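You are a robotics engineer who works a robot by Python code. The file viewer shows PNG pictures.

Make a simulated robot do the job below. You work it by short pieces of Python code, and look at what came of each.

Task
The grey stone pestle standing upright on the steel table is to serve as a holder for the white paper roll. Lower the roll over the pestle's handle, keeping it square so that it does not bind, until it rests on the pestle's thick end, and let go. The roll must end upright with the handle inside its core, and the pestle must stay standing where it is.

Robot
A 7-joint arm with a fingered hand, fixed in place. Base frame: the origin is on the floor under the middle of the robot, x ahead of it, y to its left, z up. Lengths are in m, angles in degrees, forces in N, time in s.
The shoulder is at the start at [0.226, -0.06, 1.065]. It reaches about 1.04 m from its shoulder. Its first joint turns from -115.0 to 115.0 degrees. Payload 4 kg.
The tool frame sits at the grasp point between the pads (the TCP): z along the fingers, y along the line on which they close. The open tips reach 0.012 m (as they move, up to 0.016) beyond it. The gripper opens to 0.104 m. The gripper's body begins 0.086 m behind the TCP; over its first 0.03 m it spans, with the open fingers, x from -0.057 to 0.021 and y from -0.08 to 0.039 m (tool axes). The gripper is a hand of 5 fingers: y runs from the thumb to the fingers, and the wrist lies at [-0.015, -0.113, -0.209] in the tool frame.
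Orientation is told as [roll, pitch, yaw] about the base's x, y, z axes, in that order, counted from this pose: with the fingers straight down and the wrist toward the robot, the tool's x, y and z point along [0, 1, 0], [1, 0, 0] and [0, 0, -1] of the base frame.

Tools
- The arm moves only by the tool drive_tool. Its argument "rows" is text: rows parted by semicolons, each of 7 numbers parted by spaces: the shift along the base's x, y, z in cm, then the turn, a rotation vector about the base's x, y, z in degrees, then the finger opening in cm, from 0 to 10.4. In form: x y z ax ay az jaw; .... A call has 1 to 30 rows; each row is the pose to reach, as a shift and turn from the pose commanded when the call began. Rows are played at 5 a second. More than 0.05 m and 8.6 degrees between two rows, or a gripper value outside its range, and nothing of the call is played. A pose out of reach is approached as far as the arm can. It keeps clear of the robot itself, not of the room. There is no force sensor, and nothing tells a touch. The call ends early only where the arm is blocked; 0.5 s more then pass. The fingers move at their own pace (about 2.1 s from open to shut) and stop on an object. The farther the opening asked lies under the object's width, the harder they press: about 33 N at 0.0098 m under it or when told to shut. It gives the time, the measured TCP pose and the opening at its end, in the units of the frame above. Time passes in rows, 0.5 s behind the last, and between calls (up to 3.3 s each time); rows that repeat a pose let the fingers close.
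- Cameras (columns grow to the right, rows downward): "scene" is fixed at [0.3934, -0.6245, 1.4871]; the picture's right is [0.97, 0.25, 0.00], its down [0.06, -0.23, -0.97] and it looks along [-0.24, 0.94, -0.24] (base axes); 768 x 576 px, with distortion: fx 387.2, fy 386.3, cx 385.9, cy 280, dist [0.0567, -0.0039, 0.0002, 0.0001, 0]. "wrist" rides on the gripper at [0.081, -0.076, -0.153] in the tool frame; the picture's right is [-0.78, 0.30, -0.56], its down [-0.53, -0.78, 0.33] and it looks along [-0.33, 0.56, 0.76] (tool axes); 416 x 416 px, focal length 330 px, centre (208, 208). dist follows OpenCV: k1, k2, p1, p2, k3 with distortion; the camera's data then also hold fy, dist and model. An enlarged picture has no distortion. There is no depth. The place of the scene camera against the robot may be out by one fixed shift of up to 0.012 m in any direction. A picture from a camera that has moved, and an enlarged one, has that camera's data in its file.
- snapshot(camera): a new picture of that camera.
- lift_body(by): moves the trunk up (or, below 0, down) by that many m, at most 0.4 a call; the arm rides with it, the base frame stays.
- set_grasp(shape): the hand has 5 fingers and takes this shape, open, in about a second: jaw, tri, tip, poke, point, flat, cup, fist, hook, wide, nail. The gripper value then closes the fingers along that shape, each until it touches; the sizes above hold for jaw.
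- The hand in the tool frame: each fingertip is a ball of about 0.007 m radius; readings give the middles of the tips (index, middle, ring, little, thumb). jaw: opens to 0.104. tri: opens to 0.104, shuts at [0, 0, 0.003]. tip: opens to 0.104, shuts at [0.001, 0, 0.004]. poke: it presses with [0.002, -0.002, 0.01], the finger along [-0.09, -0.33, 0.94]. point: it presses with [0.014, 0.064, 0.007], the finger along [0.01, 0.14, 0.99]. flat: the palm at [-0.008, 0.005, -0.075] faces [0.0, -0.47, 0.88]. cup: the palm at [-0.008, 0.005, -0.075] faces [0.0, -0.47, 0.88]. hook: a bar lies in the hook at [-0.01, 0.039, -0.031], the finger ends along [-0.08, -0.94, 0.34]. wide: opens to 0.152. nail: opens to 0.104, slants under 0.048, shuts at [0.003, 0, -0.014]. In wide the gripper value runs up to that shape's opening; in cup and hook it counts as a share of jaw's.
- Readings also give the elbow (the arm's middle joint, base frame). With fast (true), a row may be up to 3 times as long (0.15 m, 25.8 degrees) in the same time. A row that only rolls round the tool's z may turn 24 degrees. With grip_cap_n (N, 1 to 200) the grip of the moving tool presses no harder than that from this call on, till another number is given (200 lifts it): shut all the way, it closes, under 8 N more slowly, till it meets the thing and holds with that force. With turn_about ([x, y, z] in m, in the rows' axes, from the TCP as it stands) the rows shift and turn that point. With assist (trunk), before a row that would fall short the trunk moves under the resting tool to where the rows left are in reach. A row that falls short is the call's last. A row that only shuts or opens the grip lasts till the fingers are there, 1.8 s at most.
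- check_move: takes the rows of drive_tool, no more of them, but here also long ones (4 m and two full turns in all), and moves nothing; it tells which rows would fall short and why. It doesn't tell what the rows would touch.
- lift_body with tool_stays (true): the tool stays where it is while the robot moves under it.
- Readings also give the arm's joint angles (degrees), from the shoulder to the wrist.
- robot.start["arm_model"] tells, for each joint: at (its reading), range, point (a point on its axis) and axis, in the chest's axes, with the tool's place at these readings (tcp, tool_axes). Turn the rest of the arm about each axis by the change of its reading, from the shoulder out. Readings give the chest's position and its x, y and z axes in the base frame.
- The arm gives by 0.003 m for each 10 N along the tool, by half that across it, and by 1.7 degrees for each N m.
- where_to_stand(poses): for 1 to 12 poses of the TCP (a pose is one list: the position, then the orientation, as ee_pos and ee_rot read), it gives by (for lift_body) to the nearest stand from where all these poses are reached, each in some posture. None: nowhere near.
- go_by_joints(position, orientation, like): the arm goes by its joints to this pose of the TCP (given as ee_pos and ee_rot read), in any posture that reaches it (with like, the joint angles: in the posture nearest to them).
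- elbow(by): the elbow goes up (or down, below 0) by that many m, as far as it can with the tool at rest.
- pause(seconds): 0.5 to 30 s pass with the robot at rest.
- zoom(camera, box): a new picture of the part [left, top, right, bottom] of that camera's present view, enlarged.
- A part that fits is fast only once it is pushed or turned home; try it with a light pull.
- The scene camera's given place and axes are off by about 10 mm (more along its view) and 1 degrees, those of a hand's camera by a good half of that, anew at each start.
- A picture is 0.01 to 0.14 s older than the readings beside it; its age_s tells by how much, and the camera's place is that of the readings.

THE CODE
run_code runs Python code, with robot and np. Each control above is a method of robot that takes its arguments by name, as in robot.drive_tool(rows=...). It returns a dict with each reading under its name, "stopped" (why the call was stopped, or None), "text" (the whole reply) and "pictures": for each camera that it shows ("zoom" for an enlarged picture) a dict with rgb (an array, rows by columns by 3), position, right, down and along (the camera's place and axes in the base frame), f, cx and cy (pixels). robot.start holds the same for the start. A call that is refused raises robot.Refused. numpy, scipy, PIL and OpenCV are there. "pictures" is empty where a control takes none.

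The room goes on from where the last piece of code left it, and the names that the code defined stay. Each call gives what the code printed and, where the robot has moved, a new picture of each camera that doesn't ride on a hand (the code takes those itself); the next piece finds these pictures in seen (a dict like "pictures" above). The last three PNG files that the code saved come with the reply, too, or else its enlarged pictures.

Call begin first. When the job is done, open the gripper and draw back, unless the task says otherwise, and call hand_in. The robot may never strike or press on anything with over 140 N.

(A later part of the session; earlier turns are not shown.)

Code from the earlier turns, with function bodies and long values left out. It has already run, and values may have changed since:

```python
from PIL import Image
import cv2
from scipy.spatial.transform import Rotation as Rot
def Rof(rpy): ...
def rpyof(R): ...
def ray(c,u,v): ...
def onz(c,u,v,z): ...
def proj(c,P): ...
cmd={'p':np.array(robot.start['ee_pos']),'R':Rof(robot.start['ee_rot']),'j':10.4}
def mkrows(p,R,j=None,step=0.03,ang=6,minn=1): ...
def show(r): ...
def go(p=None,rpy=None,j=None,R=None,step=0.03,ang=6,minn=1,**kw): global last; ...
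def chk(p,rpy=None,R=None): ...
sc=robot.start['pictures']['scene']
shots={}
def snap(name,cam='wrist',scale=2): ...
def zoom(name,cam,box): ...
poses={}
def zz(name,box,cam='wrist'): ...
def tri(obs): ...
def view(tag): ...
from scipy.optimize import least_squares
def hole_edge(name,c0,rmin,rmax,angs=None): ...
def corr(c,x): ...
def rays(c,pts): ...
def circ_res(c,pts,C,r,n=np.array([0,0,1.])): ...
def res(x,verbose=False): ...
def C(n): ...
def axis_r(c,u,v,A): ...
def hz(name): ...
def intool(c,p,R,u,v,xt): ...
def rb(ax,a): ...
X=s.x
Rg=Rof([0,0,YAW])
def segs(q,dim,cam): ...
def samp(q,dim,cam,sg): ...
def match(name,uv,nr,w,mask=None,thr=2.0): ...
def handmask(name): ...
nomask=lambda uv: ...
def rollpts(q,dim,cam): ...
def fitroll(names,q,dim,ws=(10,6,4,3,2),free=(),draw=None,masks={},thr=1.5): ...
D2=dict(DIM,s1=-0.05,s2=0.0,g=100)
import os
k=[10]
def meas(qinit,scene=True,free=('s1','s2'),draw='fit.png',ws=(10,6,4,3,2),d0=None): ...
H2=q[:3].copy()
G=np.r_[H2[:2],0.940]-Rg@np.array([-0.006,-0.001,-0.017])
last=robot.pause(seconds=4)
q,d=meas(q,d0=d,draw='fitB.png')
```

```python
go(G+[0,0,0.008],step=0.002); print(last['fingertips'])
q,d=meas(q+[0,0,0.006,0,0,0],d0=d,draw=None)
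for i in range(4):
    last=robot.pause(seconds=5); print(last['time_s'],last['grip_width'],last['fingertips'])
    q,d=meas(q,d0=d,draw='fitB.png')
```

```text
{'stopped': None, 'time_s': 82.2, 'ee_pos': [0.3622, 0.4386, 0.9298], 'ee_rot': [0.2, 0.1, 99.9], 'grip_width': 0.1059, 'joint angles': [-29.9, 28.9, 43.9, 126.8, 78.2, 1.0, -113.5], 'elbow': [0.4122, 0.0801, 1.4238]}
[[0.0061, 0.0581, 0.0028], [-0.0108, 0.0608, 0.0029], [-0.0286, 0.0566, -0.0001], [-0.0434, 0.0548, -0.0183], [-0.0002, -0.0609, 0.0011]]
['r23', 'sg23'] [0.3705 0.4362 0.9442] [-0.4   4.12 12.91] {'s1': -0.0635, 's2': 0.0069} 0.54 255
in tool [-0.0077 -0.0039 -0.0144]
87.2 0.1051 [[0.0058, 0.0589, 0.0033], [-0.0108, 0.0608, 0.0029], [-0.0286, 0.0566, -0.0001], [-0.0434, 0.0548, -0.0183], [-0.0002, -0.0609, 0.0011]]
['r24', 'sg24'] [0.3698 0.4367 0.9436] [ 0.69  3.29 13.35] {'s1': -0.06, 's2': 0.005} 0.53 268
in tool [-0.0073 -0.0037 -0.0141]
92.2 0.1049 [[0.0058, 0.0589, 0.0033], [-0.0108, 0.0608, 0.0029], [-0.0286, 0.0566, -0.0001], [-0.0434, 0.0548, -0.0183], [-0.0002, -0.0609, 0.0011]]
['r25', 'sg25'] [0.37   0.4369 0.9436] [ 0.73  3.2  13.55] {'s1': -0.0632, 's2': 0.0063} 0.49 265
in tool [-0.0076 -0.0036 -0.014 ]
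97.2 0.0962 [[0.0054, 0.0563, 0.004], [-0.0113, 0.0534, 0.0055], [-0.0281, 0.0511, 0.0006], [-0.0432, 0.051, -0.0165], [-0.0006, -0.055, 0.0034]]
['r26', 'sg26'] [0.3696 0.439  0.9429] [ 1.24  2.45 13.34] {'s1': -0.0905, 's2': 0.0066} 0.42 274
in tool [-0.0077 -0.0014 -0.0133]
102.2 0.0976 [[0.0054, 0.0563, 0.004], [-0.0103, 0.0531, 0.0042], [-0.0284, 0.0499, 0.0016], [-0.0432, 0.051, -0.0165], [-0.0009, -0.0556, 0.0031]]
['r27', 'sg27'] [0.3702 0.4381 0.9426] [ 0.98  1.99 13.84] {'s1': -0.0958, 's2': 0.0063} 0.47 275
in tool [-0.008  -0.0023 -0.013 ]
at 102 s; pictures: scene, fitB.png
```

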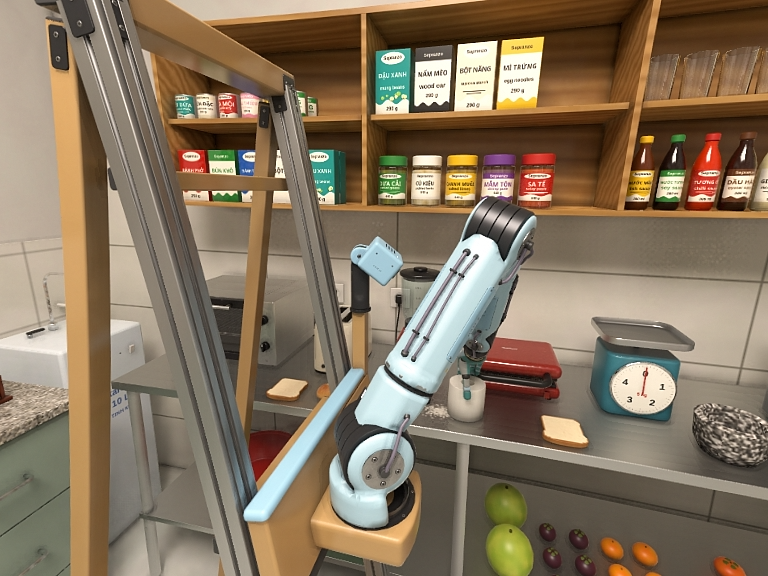

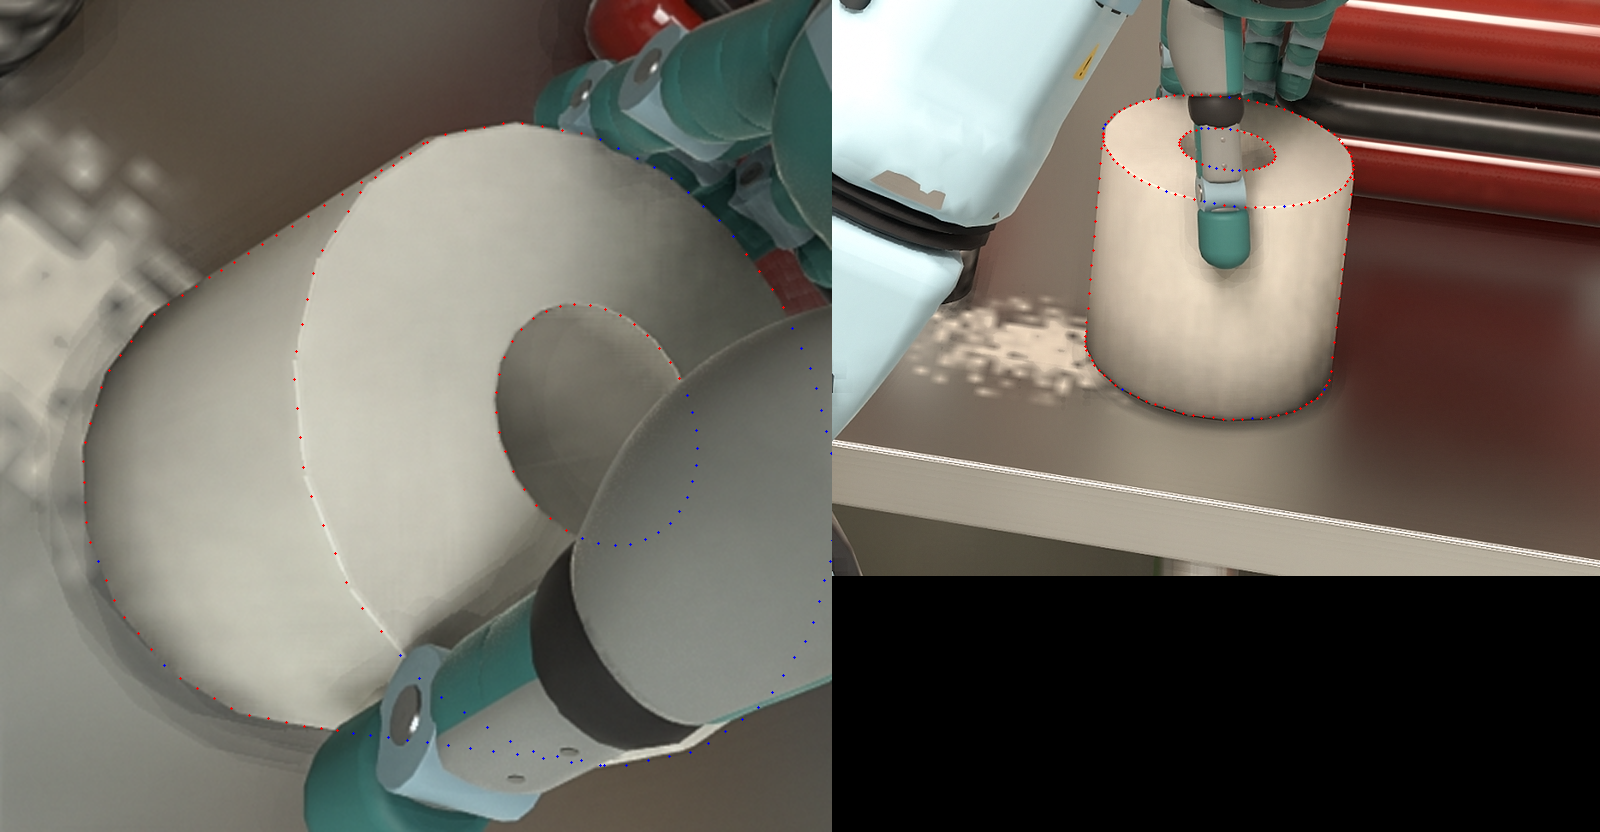

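```python
go(G+[0,0,0.005],step=0.002)
go(j=12.6,minn=4)
q,d=meas(np.r_[q[:2],0.940,0,0,0.23],d0=dict(D2,s1=0),draw=None)
H2=q[:3].copy()
G=np.r_[H2[:2],0.940]-Rg@np.array([-0.001,-0.001,-0.015]); print(G)
go(G,step=0.002,minn=2)
q,d=meas(q,d0=d,draw=None)
go(j=8.6,minn=10,grip_cap_n=12); print(last['fingertips'])
q,d=meas(q,d0=dict(D2,s1=-0.05),draw=None)
last=robot.pause(seconds=3); print(last['grip_width'],last['fingertips'])
q,d=meas(q,d0=d,draw='fitB.png')
```

```text
{'stopped': None, 'time_s': 103.1, 'ee_pos': [0.3623, 0.4396, 0.9281], 'ee_rot': [0.0, 0.2, 100.2], 'grip_width': 0.0976, 'joint angles': [-28.5, 29.8, 45.8, 126.9, 78.0, -0.4, -113.8], 'elbow': [0.4181, 0.0785, 1.4197]}
{'stopped': None, 'time_s': 105.0, 'ee_pos': [0.3626, 0.4399, 0.9276], 'ee_rot': [0.3, 0.2, 100.1], 'grip_width': 0.1253, 'joint angles': [-28.0, 30.2, 46.4, 126.9, 77.8, -0.7, -113.9], 'elbow': [0.4189, 0.078, 1.4185]}
['r28', 'sg28'] [0.3698 0.4352 0.9417] [ 0.19  0.03 13.97] {'s1': -0.0276, 's2': 0.0119} 0.44 217
in tool [-0.0061 -0.006  -0.0141]
[0.3686 0.436  0.925 ]
{'stopped': None, 'time_s': 106.3, 'ee_pos': [0.3681, 0.4352, 0.9254], 'ee_rot': [0.3, 0.2, 100.1], 'grip_width': 0.1253, 'joint angles': [-26.1, 31.2, 47.7, 127.1, 76.7, -1.2, -114.1], 'elbow': [0.4304, 0.0735, 1.4153]}
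['r29', 'sg29'] [0.3703 0.4359 0.9414] [ 0.28  0.19 13.77] {'s1': -0.0332, 's2': 0.0041} 0.39 245
in tool [-0.0022  0.0003 -0.016 ]
{'stopped': None, 'time_s': 109.3, 'ee_pos': [0.3689, 0.4365, 0.9262], 'ee_rot': [0.2, 0.3, 100.0], 'grip_width': 0.0967, 'joint angles': [-27.1, 30.5, 46.4, 127.0, 77.1, -0.5, -114.1], 'elbow': [0.4244, 0.0775, 1.4172]}
[[0.0059, 0.0594, 0.0022], [-0.011, 0.0571, 0.0037], [-0.0271, 0.0542, 0.0007], [-0.0427, 0.0529, -0.0173], [0.0001, -0.0586, 0.0014]]
['r30', 'sg30'] [0.3716 0.4348 0.9397] [-0.43  0.05 16.23] {'s1': -0.0593, 's2': 0.001} 0.55 244
in tool [-0.0024 -0.0023 -0.0135]
0.0978 [[0.0052, 0.058, 0.0037], [-0.0116, 0.0571, 0.0045], [-0.0271, 0.0542, 0.0007], [-0.0427, 0.0529, -0.0173], [0.0012, -0.0595, 0.0004]]
['r31', 'sg31'] [0.3713 0.4344 0.9391] [-0.89 -0.45 14.16] {'s1': -0.0522, 's2': -0.0016} 0.53 217
in tool [-0.0017 -0.0021 -0.0128]
at 112 s; pictures: scene, fitB.png
```

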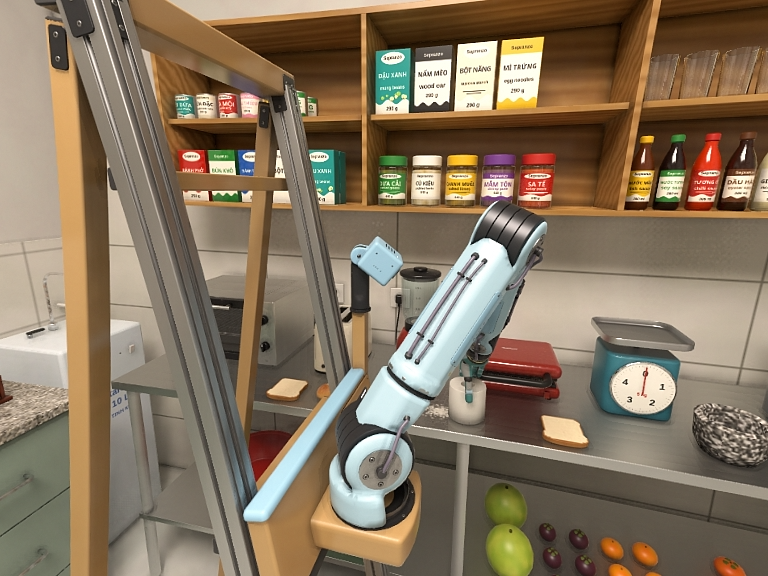

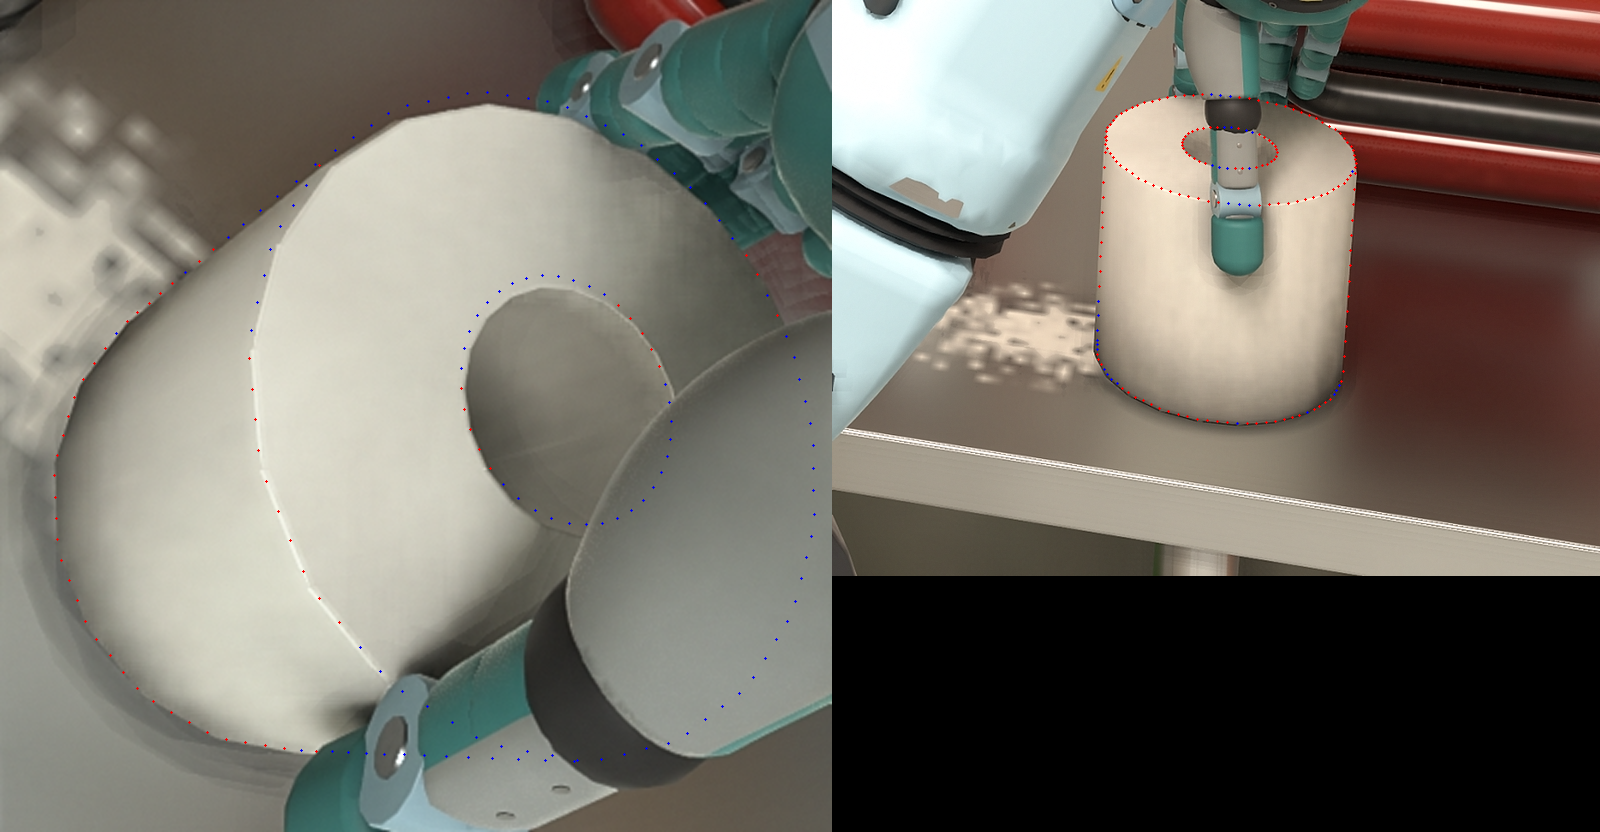

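```python
def fit2(names,q,dim,ws=(16,10,6,4,3,2),free=('s1','s2'),draw=None,thr=1.5,quiet=False):
    q=np.array(q,float); dim=dict(dim); off=np.zeros(3); nf=len(free)
    cams={n:C(n) for n in names}
    def cm(n,off):
        c=dict(cams[n])
        if n[0]=='s': c['position']=c['position']+off
        return c
    for w in ws:
        D=[]
        for n in names:
            cam=cm(n,off); sg=segs(q,dim,cam); uv,nr=samp(q,dim,cam,sg)
            m,ok=match(n,uv,nr,w if n[0]!='s' else max(2,w*0.6),None if n[0]=='s' else handmask(n),thr); D.append((n,sg,m,nr,ok))
        def un(x):
            d=dict(dim); d.update({k:float(v) for k,v in zip(free,x[6:6+nf])}); return x[:6],d,x[6+nf:]
        def rr(x):
            qq,d,o=un(x); e=np.concatenate([((samp(qq,d,cm(n,o),sg)[0]-m)*nr).sum(1)[ok] for n,sg,m,nr,ok in D])
            fs=max(0.7,w/3); e=np.sign(e)*fs*np.sqrt(np.log1p((e/fs)**2))
            return np.r_[e,o/0.0004,d.get('s2',0)/0.003]
        x=np.r_[q,[dim.get(k,0) for k in free],off]
        s=least_squares(rr,x,x_scale=np.r_[[1e-3]*3,[1e-2]*3,[1 if k=='g' else 1e-2 for k in free],[1e-3]*3],max_nfev=15); q,dim,off=un(s.x)
    score=int((np.abs(s.fun)<0.8).sum())
    if draw:
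        ims=[]
        for n,sg,m,nr,ok in D:
            k=2 if n[0]!='s' else 1; im=cv2.resize(shots[n]['rgb'],None,fx=k,fy=k,interpolation=cv2.INTER_CUBIC)
            for p,o in zip(samp(q,dim,cm(n,off),sg)[0],ok): cv2.circle(im,tuple(int(v) for v in p*k),1,(255,0,0) if o else (0,0,255),-1)
            ims.append(np.pad(im,((0,832-im.shape[0]),(0,0),(0,0))))
        Image.fromarray(np.hstack(ims[:2])).save(draw)
    if not quiet: print(names,q[:3],np.degrees(q[3:]).round(2),{k:round(dim[k],4) for k in free},'off',(off*1000).round(1),score,len(s.fun))
    return q,dim,score
def best(ns,q,d,draw='fit.png'):
    rs=[]
    for ds,dph,ws in((0,0,(8,5,3,2)),(0,0,(18,12,8,5,3,2)),(-0.03,0.1,(14,8,5,3,2)),(-0.03,-0.1,(14,8,5,3,2))):
        rs.append(fit2(ns,np.array(q)+[0,0,0,0,0,dph],dict(d,s1=d['s1']+ds),ws=ws,quiet=True))
    q,d,_=max(rs,key=lambda r:r[2])
    q,d,_=fit2(ns,q,d,ws=(3,2),draw=draw); return q,d
def meas(qinit,d0,scene=True,draw='fit.png'):
    k[0]+=1; a,b='r%d'%k[0],'sg%d'%k[0]
    zz(a,[55,165,290,400]); ns=[a]; os.remove(a+'.png')
    if scene:
        u,v=proj(corr(sc,X[6:12]),np.array(qinit[:3])-[0,0,0.07])[0]
        zz(b,[u-56,v-42,u+56,v+42],'scene'); ns.append(b); os.remove(b+'.png')
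    q,d=best(ns,qinit,d0,draw)
    p,R=poses[a]; print('in tool',R.T@(q[:3]-p))
    return q,d
q,d=best(['r31','sg31'],q,d,'fitA.png')
go(G+[0,0,0.015],step=0.003); print(last['fingertips'])
q,d=meas(q+[0,0,0.013,0,0,0],d,draw='fitB.png')
for i in range(2):
    last=robot.pause(seconds=4); print(last['time_s'],last['grip_width'],last['fingertips'])
    q,d=meas(q,d,draw='fitC.png')
```

```text
['r31', 'sg31'] [0.3723 0.4321 0.941 ] [-0.27 -0.06 12.73] {'s1': -0.0718, 's2': 0.0016} off [0.7 0.5 0.6] 185 224
{'stopped': None, 'time_s': 114.1, 'ee_pos': [0.3675, 0.4337, 0.9401], 'ee_rot': [0.3, 0.2, 100.1], 'grip_width': 0.0975, 'joint angles': [-34.6, 25.1, 36.5, 126.7, 74.2, 6.3, -108.2], 'elbow': [0.3852, 0.0803, 1.4351]}
[[0.0073, 0.0585, 0.0029], [-0.0111, 0.0555, 0.0049], [-0.0271, 0.0542, 0.0007], [-0.0427, 0.0529, -0.0173], [-0.0011, -0.0561, 0.0025]]
['r32', 'sg32'] [0.3707 0.4324 0.9537] [-0.98  2.69 14.79] {'s1': -0.0893, 's2': 0.0016} off [-0.6 -0.   0. ] 238 280
in tool [-0.0029 -0.0019 -0.0137]
118.1 0.096 [[0.0074, 0.0569, 0.0033], [-0.0114, 0.0519, 0.0046], [-0.0265, 0.0503, 0.0007], [-0.0432, 0.0493, -0.0147], [0.0001, -0.0548, 0.0037]]
['r33', 'sg33'] [0.3706 0.4323 0.9525] [-0.08  2.32 14.47] {'s1': -0.1221, 's2': 0.0009} off [-0.6  0.1  0.1] 231 279
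in tool [-0.0027 -0.002  -0.0124]
122.1 0.0934 [[0.0061, 0.0555, 0.0045], [-0.0107, 0.0523, 0.0047], [-0.0265, 0.0503, 0.0007], [-0.0432, 0.0493, -0.0147], [0.0006, -0.0523, 0.0033]]
['r34', 'sg34'] [0.3707 0.4344 0.952 ] [-1.09  5.   14.88] {'s1': -0.1083, 's2': 0.0022} off [-0.7 -0.1 -0.1] 242 282
in tool [-0.0032  0.0001 -0.0119]
at 122 s; pictures: scene, fitA.png, fitB.png, fitC.png
```

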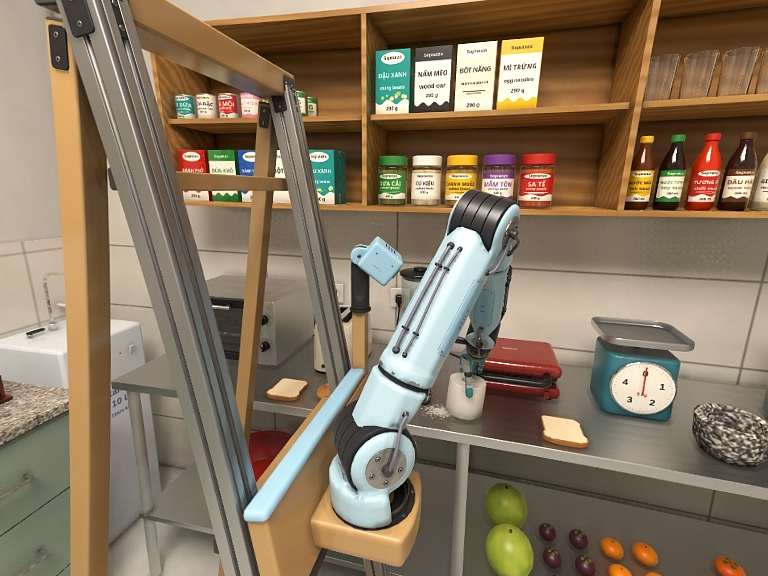

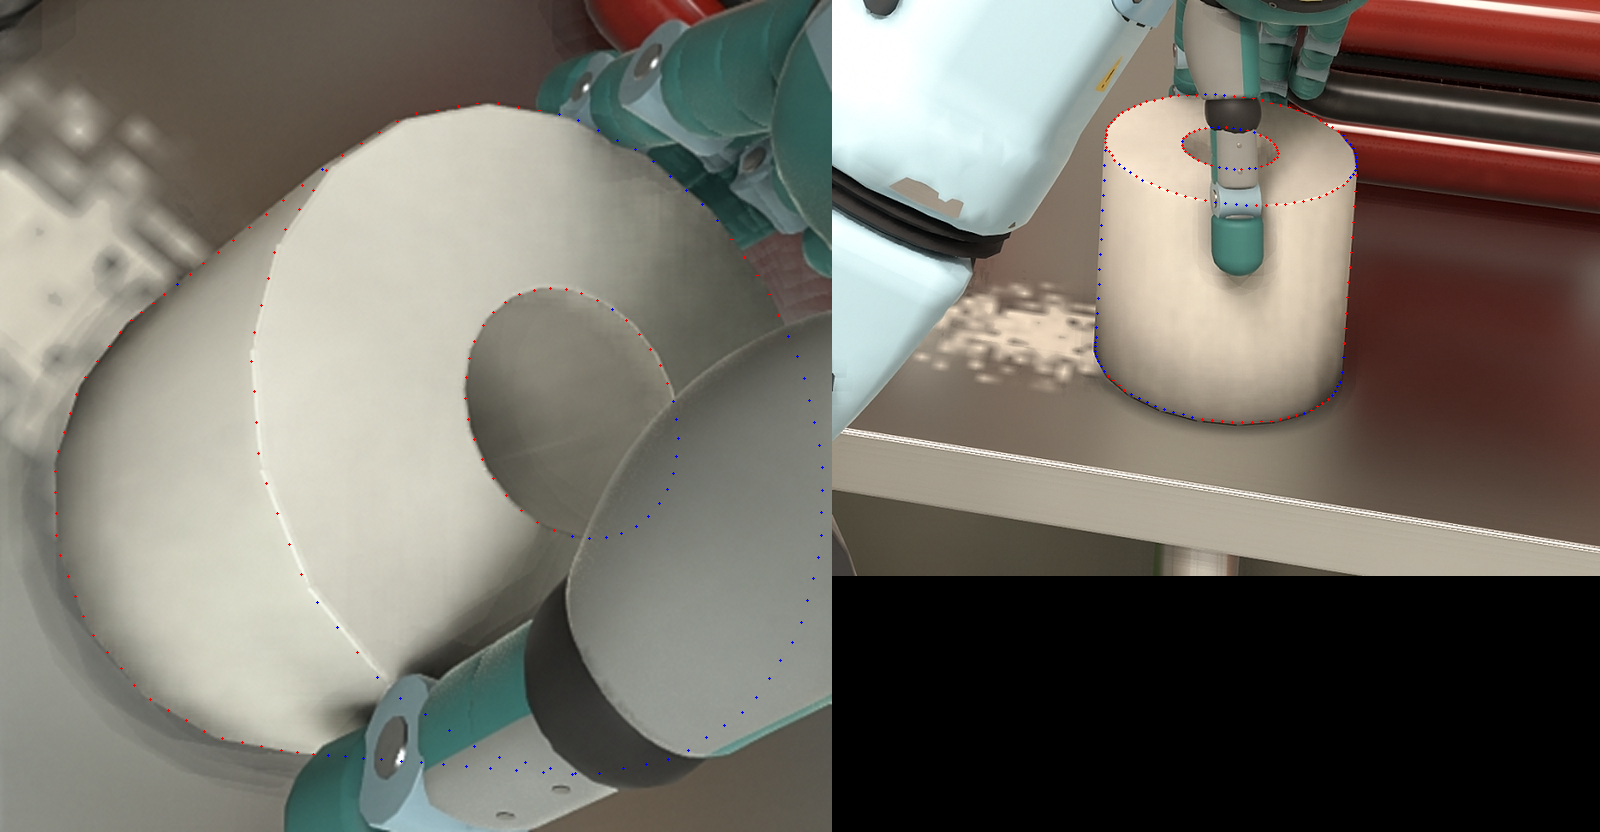

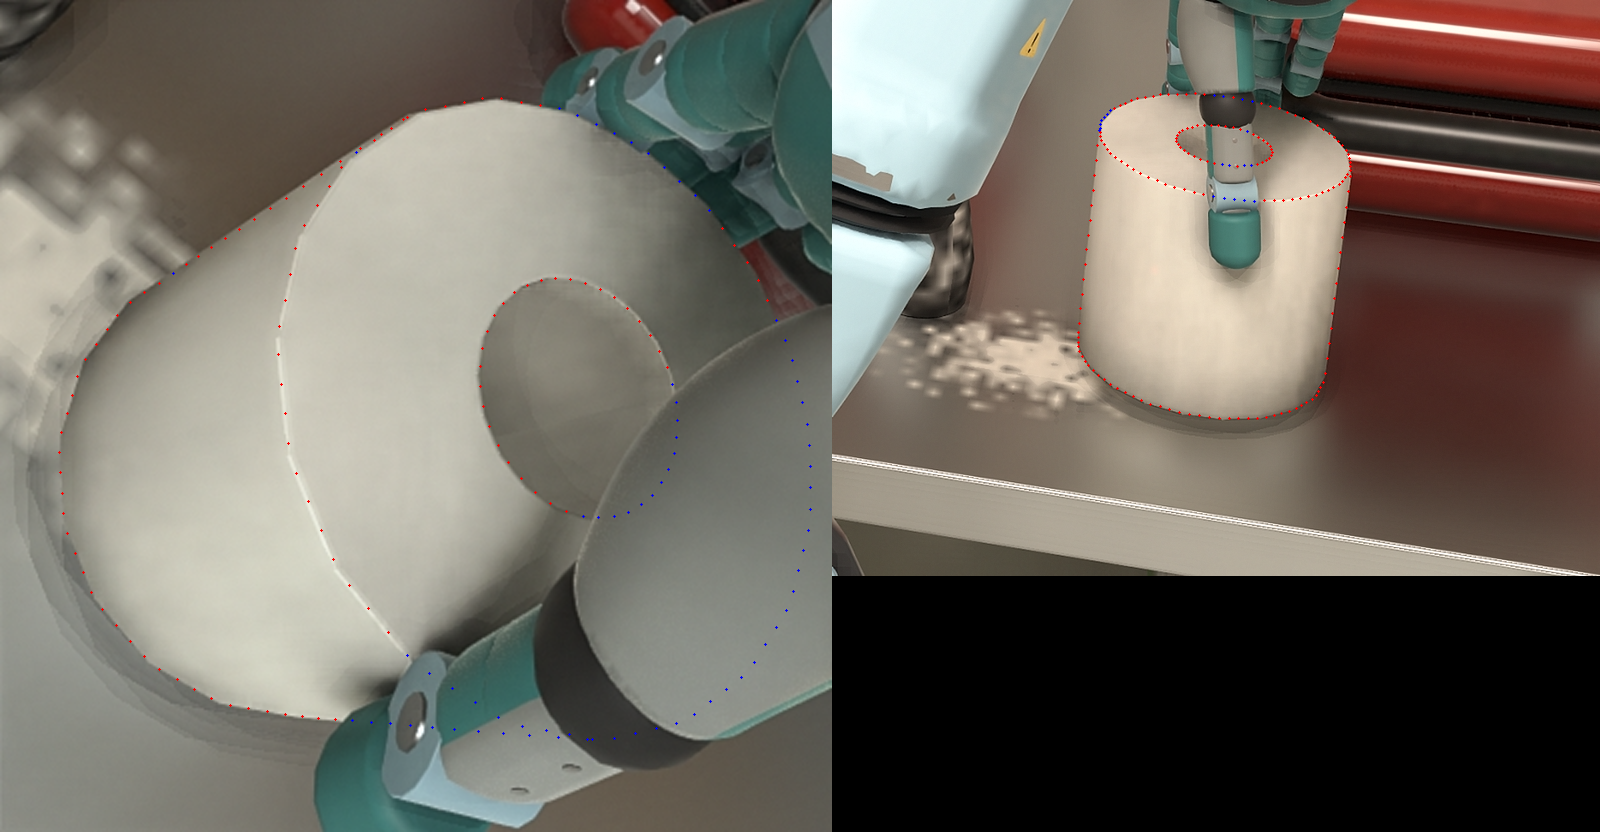

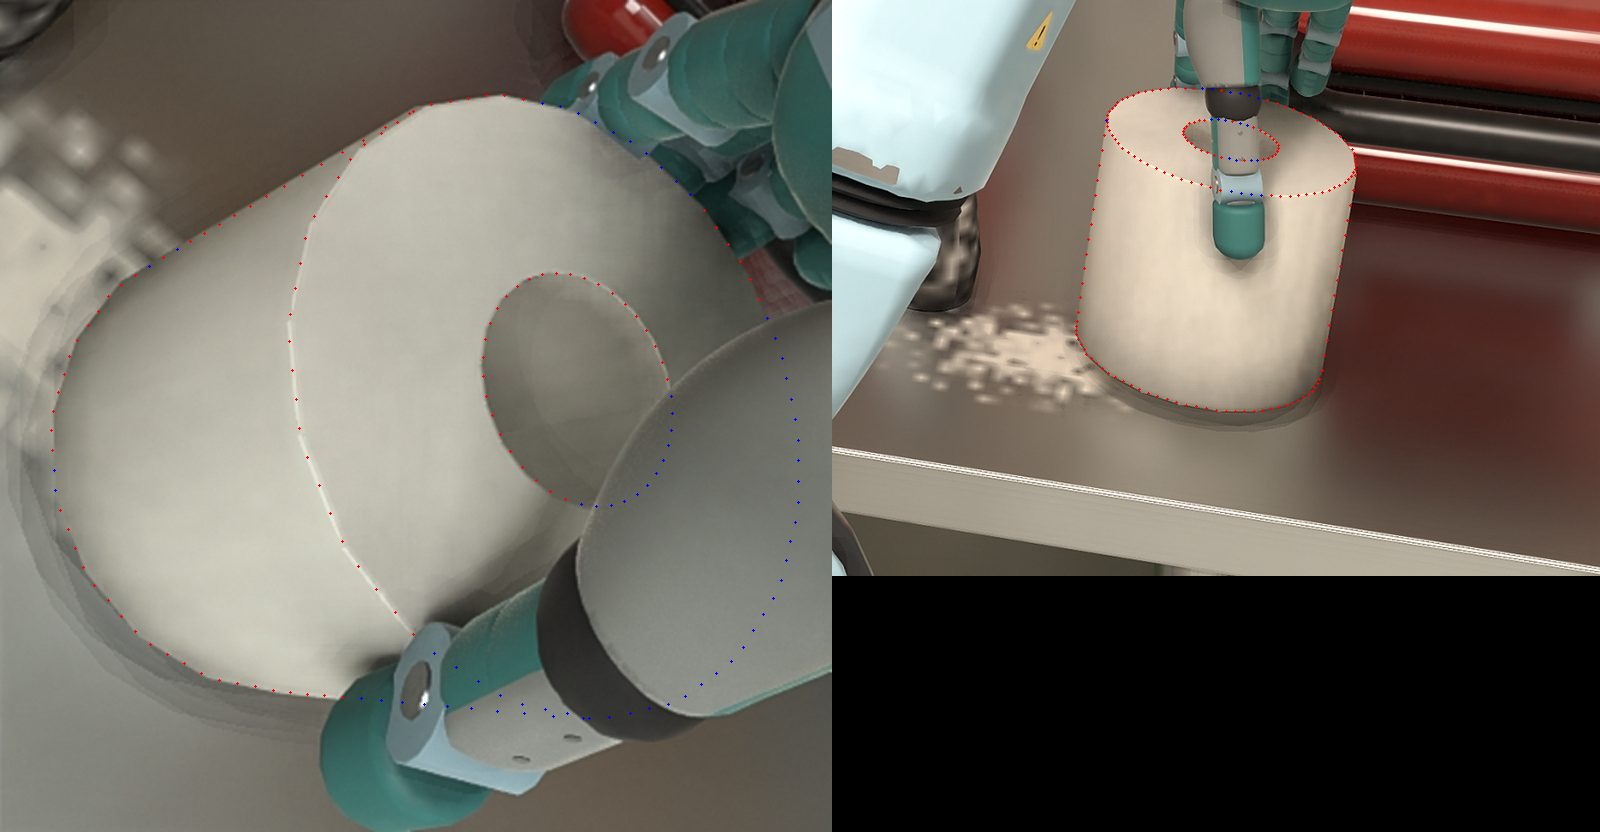

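```python
for i in range(5):
    last=robot.pause(seconds=3); print(last['time_s'],last['grip_width'],last['fingertips'])
    q,d=meas(q,d,draw='fitC.png')
```

```text
125.1 0.0934 [[0.0061, 0.0555, 0.0045], [-0.0107, 0.0523, 0.0047], [-0.0265, 0.0503, 0.0007], [-0.0432, 0.0493, -0.0147], [0.0006, -0.0523, 0.0033]]
['r35', 'sg35'] [0.3707 0.4344 0.952 ] [-1.08  5.   14.94] {'s1': -0.1033, 's2': 0.0022} off [-0.7 -0.1 -0.1] 239 281
in tool [-0.0032  0.0001 -0.0119]
128.1 0.0937 [[0.0061, 0.0555, 0.0045], [-0.0115, 0.0517, 0.0048], [-0.0265, 0.0503, 0.0007], [-0.0432, 0.0493, -0.0147], [0.0006, -0.0523, 0.0033]]
['r36', 'sg36'] [0.3708 0.4347 0.9516] [-1.5   5.59 14.62] {'s1': -0.102, 's2': 0.0029} off [-0.7 -0.1 -0.2] 233 278
in tool [-0.0034  0.0004 -0.0115]
131.1 0.0937 [[0.0061, 0.0555, 0.0045], [-0.0115, 0.0517, 0.0048], [-0.0265, 0.0503, 0.0007], [-0.0432, 0.0493, -0.0147], [0.0006, -0.0523, 0.0033]]
['r37', 'sg37'] [0.3708 0.4347 0.9516] [-1.52  5.58 14.58] {'s1': -0.1025, 's2': 0.0028} off [-0.6 -0.1 -0.1] 232 276
in tool [-0.0034  0.0003 -0.0115]
134.1 0.0937 [[0.0061, 0.0555, 0.0045], [-0.0115, 0.0517, 0.0048], [-0.0265, 0.0503, 0.0007], [-0.0432, 0.0493, -0.0147], [0.0006, -0.0523, 0.0033]]
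['r38', 'sg38'] [0.3708 0.4347 0.9516] [-1.49  5.58 14.53] {'s1': -0.1022, 's2': 0.0026} off [-0.7 -0.1 -0.1] 231 277
in tool [-0.0034  0.0003 -0.0115]
137.1 0.0937 [[0.0061, 0.0555, 0.0045], [-0.0115, 0.0517, 0.0048], [-0.0265, 0.0503, 0.0007], [-0.0432, 0.0493, -0.0147], [0.0006, -0.0523, 0.0033]]
['r39', 'sg39'] [0.3708 0.4347 0.9516] [-1.49  5.6  14.5 ] {'s1': -0.1021, 's2': 0.0026} off [-0.6 -0.1 -0.1] 239 275
in tool [-0.0034  0.0004 -0.0115]
at 137 s; pictures: scene, fitC.png
```

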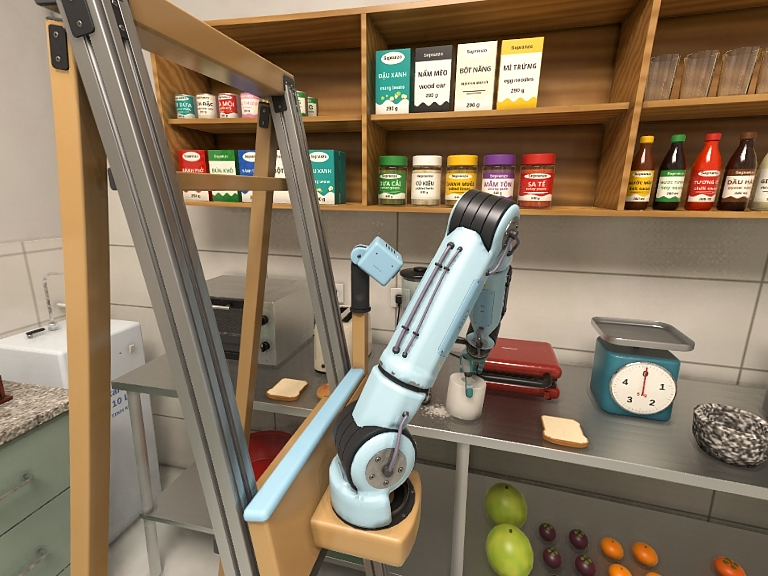

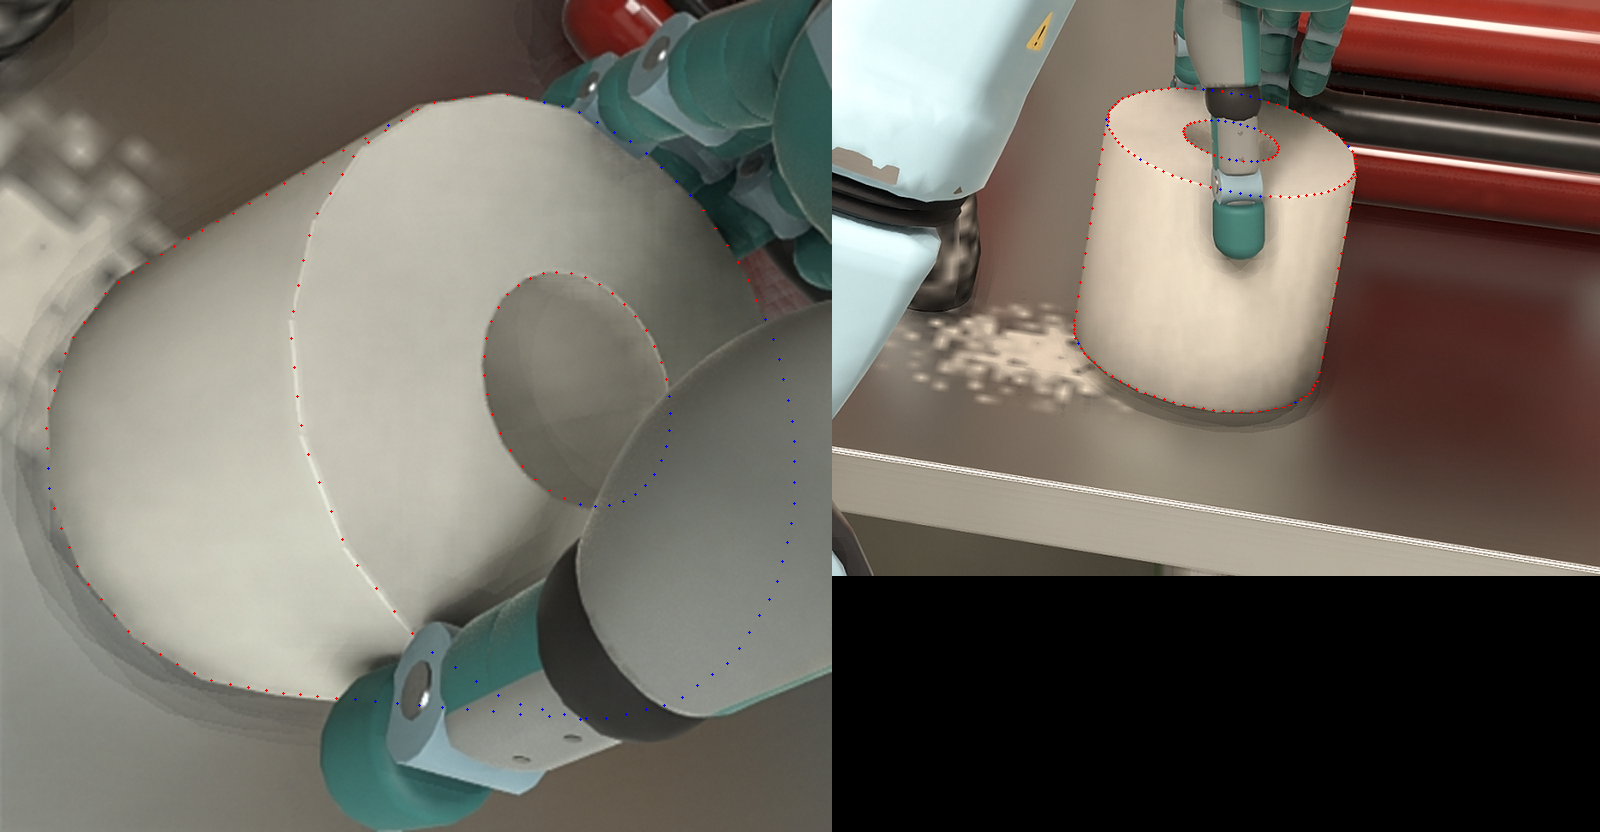

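```python
BIAS=np.radians([0.17,0.15])
def predict(q,p0,R0_,p1,R1):
    dR=R1@R0_.T; n=Rot.from_rotvec([q[3],q[4],0]).apply([0,0,1]); n=dR@n
    ax=np.cross([0,0,1],n); rv=ax/np.linalg.norm(ax)*np.arcsin(np.linalg.norm(ax))
    return np.r_[p1+dR@(q[:3]-p0),rv[:2],q[5]+Rot.from_matrix(dR).as_rotvec()[2]]
def place(q,top,level=True,**kw):
    # move so that the roll's top centre goes to 'top', axis vertical
    dR=Rot.from_rotvec([-(q[3]-BIAS[0]),-(q[4]-BIAS[1]),0]).as_matrix() if level else np.eye(3)
    p0,R0_=cmd['p'].copy(),cmd['R'].copy()
    p1=np.array(top)-dR@(q[:3]-p0)
    go(p1,R=dR@R0_,**kw)
    return predict(q,p0,R0_,p1,dR@R0_)
qp=place(q,[0.366,0.435,0.956],step=0.004,ang=1.0)
q,d=meas(qp,d)
qp=place(q,[0.366,0.415,0.975],level=False,step=0.01)
qp=place(qp,[0.366,0.435,0.956],level=False,step=0.01)
last=robot.pause(seconds=3); print(last['time_s'],last['grip_width'],last['fingertips'])
q,d=meas(qp,d)
```

```text
{'stopped': None, 'time_s': 138.8, 'ee_pos': [0.3638, 0.4365, 0.9446], 'ee_rot': [-5.3, -0.6, 100.0], 'grip_width': 0.0937, 'joint angles': [-22.0, 30.2, 55.9, 128.8, 71.0, -8.9, -109.3], 'elbow': [0.4321, 0.0563, 1.4204]}
['r40', 'sg40'] [0.3677 0.4369 0.9569] [ 0.47  0.47 14.05] {'s1': -0.1028, 's2': -0.0026} off [ 0.7  0.  -0. ] 217 257
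in tool [-0.005  -0.0002 -0.0119]
{'stopped': None, 'time_s': 140.0, 'ee_pos': [0.363, 0.4149, 0.9611], 'ee_rot': [-5.4, -0.7, 100.0], 'grip_width': 0.0939, 'joint angles': [-19.3, 24.8, 56.3, 131.5, 72.2, -4.7, -108.9], 'elbow': [0.4023, 0.0356, 1.4412]}
{'stopped': None, 'time_s': 141.2, 'ee_pos': [0.3625, 0.4355, 0.9414], 'ee_rot': [-5.3, -0.6, 100.0], 'grip_width': 0.0939, 'joint angles': [-21.4, 31.0, 56.8, 129.2, 68.9, -9.9, -107.6], 'elbow': [0.434, 0.0575, 1.4172]}
144.2 0.0939 [[0.0061, 0.0555, 0.0045], [-0.0115, 0.0517, 0.0048], [-0.0265, 0.0503, 0.0007], [-0.0432, 0.0493, -0.0147], [0.0006, -0.0523, 0.0033]]
['r41', 'sg41'] [0.3644 0.4342 0.9541] [ 0.33  0.66 15.3 ] {'s1': -0.0997, 's2': 0.0022} off [-0.4 -0.2 -0.2] 234 266
in tool [-0.0027 -0.0016 -0.0125]
at 144 s; pictures: scene, fit.png
```

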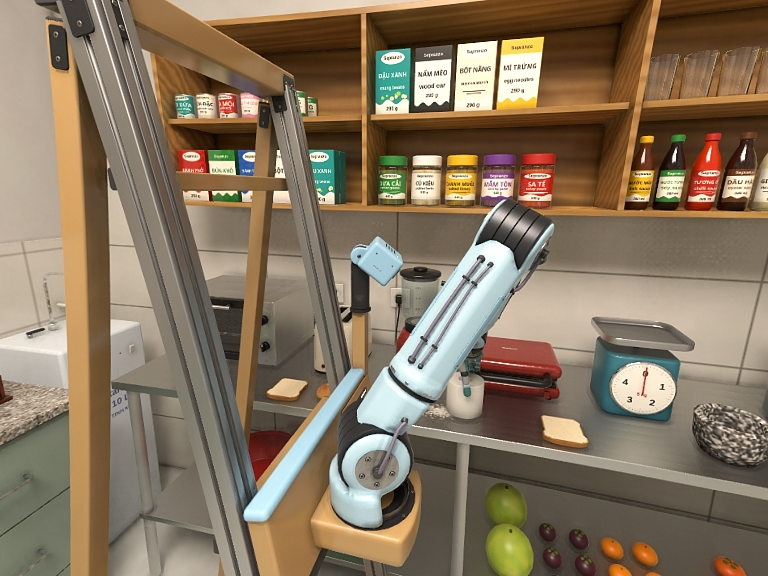

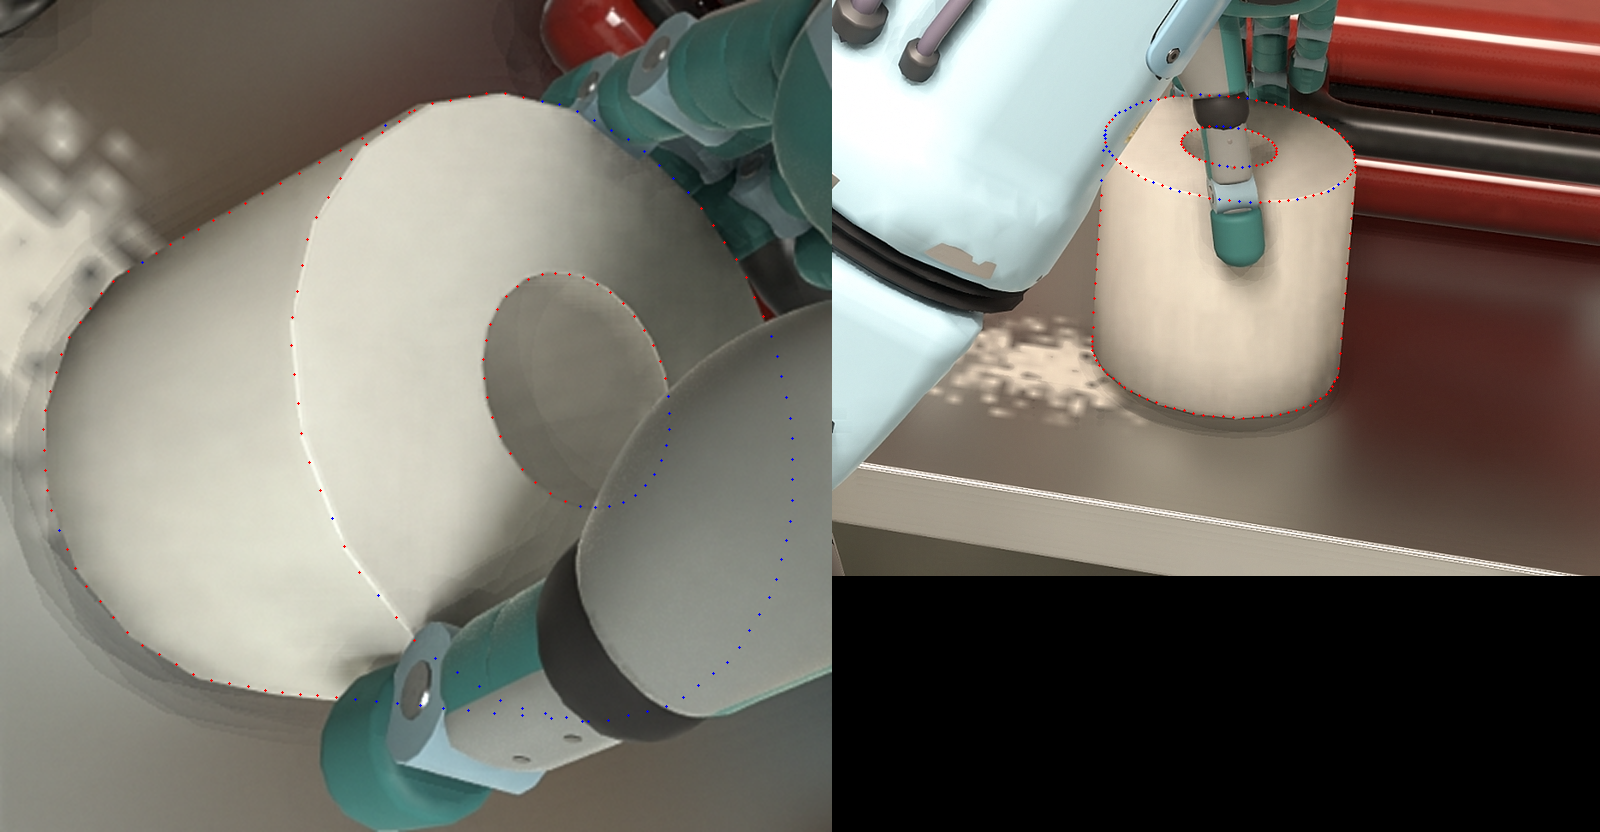

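```python
qp=place(q,[0.364,0.44,1.115],step=0.015)
qp=place(qp,[0.32,0.45,1.115],level=False,step=0.012)
last=robot.pause(seconds=1); print(last['time_s'],last['grip_width'],last['fingertips'])
q,d=meas(qp,d)
snap('wm1')
```

```text
{'stopped': None, 'time_s': 147.0, 'ee_pos': [0.364, 0.4403, 1.105], 'ee_rot': [-5.9, -0.5, 100.1], 'grip_width': 0.094, 'joint angles': [-61.7, 4.9, 7.3, 118.0, 33.3, 25.5, -59.5], 'elbow': [0.2571, 0.009, 1.4822]}
{'stopped': None, 'time_s': 148.4, 'ee_pos': [0.319, 0.4507, 1.1039], 'ee_rot': [-5.9, -0.5, 100.0], 'grip_width': 0.094, 'joint angles': [-66.4, 4.5, 9.1, 118.6, 26.2, 22.4, -48.0], 'elbow': [0.2487, 0.0085, 1.4877]}
149.4 0.094 [[0.0061, 0.0555, 0.0045], [-0.0115, 0.0517, 0.0048], [-0.0265, 0.0503, 0.0007], [-0.0432, 0.0493, -0.0147], [0.0006, -0.0523, 0.0033]]
['r42', 'sg42'] [0.3216 0.4502 1.1162] [-0.02  0.41 15.56] {'s1': -0.0983, 's2': 0.0041} off [0.3 0.3 0.3] 243 288
in tool [-0.0039 -0.001  -0.0121]
at 149 s; pictures: scene, fit.png, wm1.png
```

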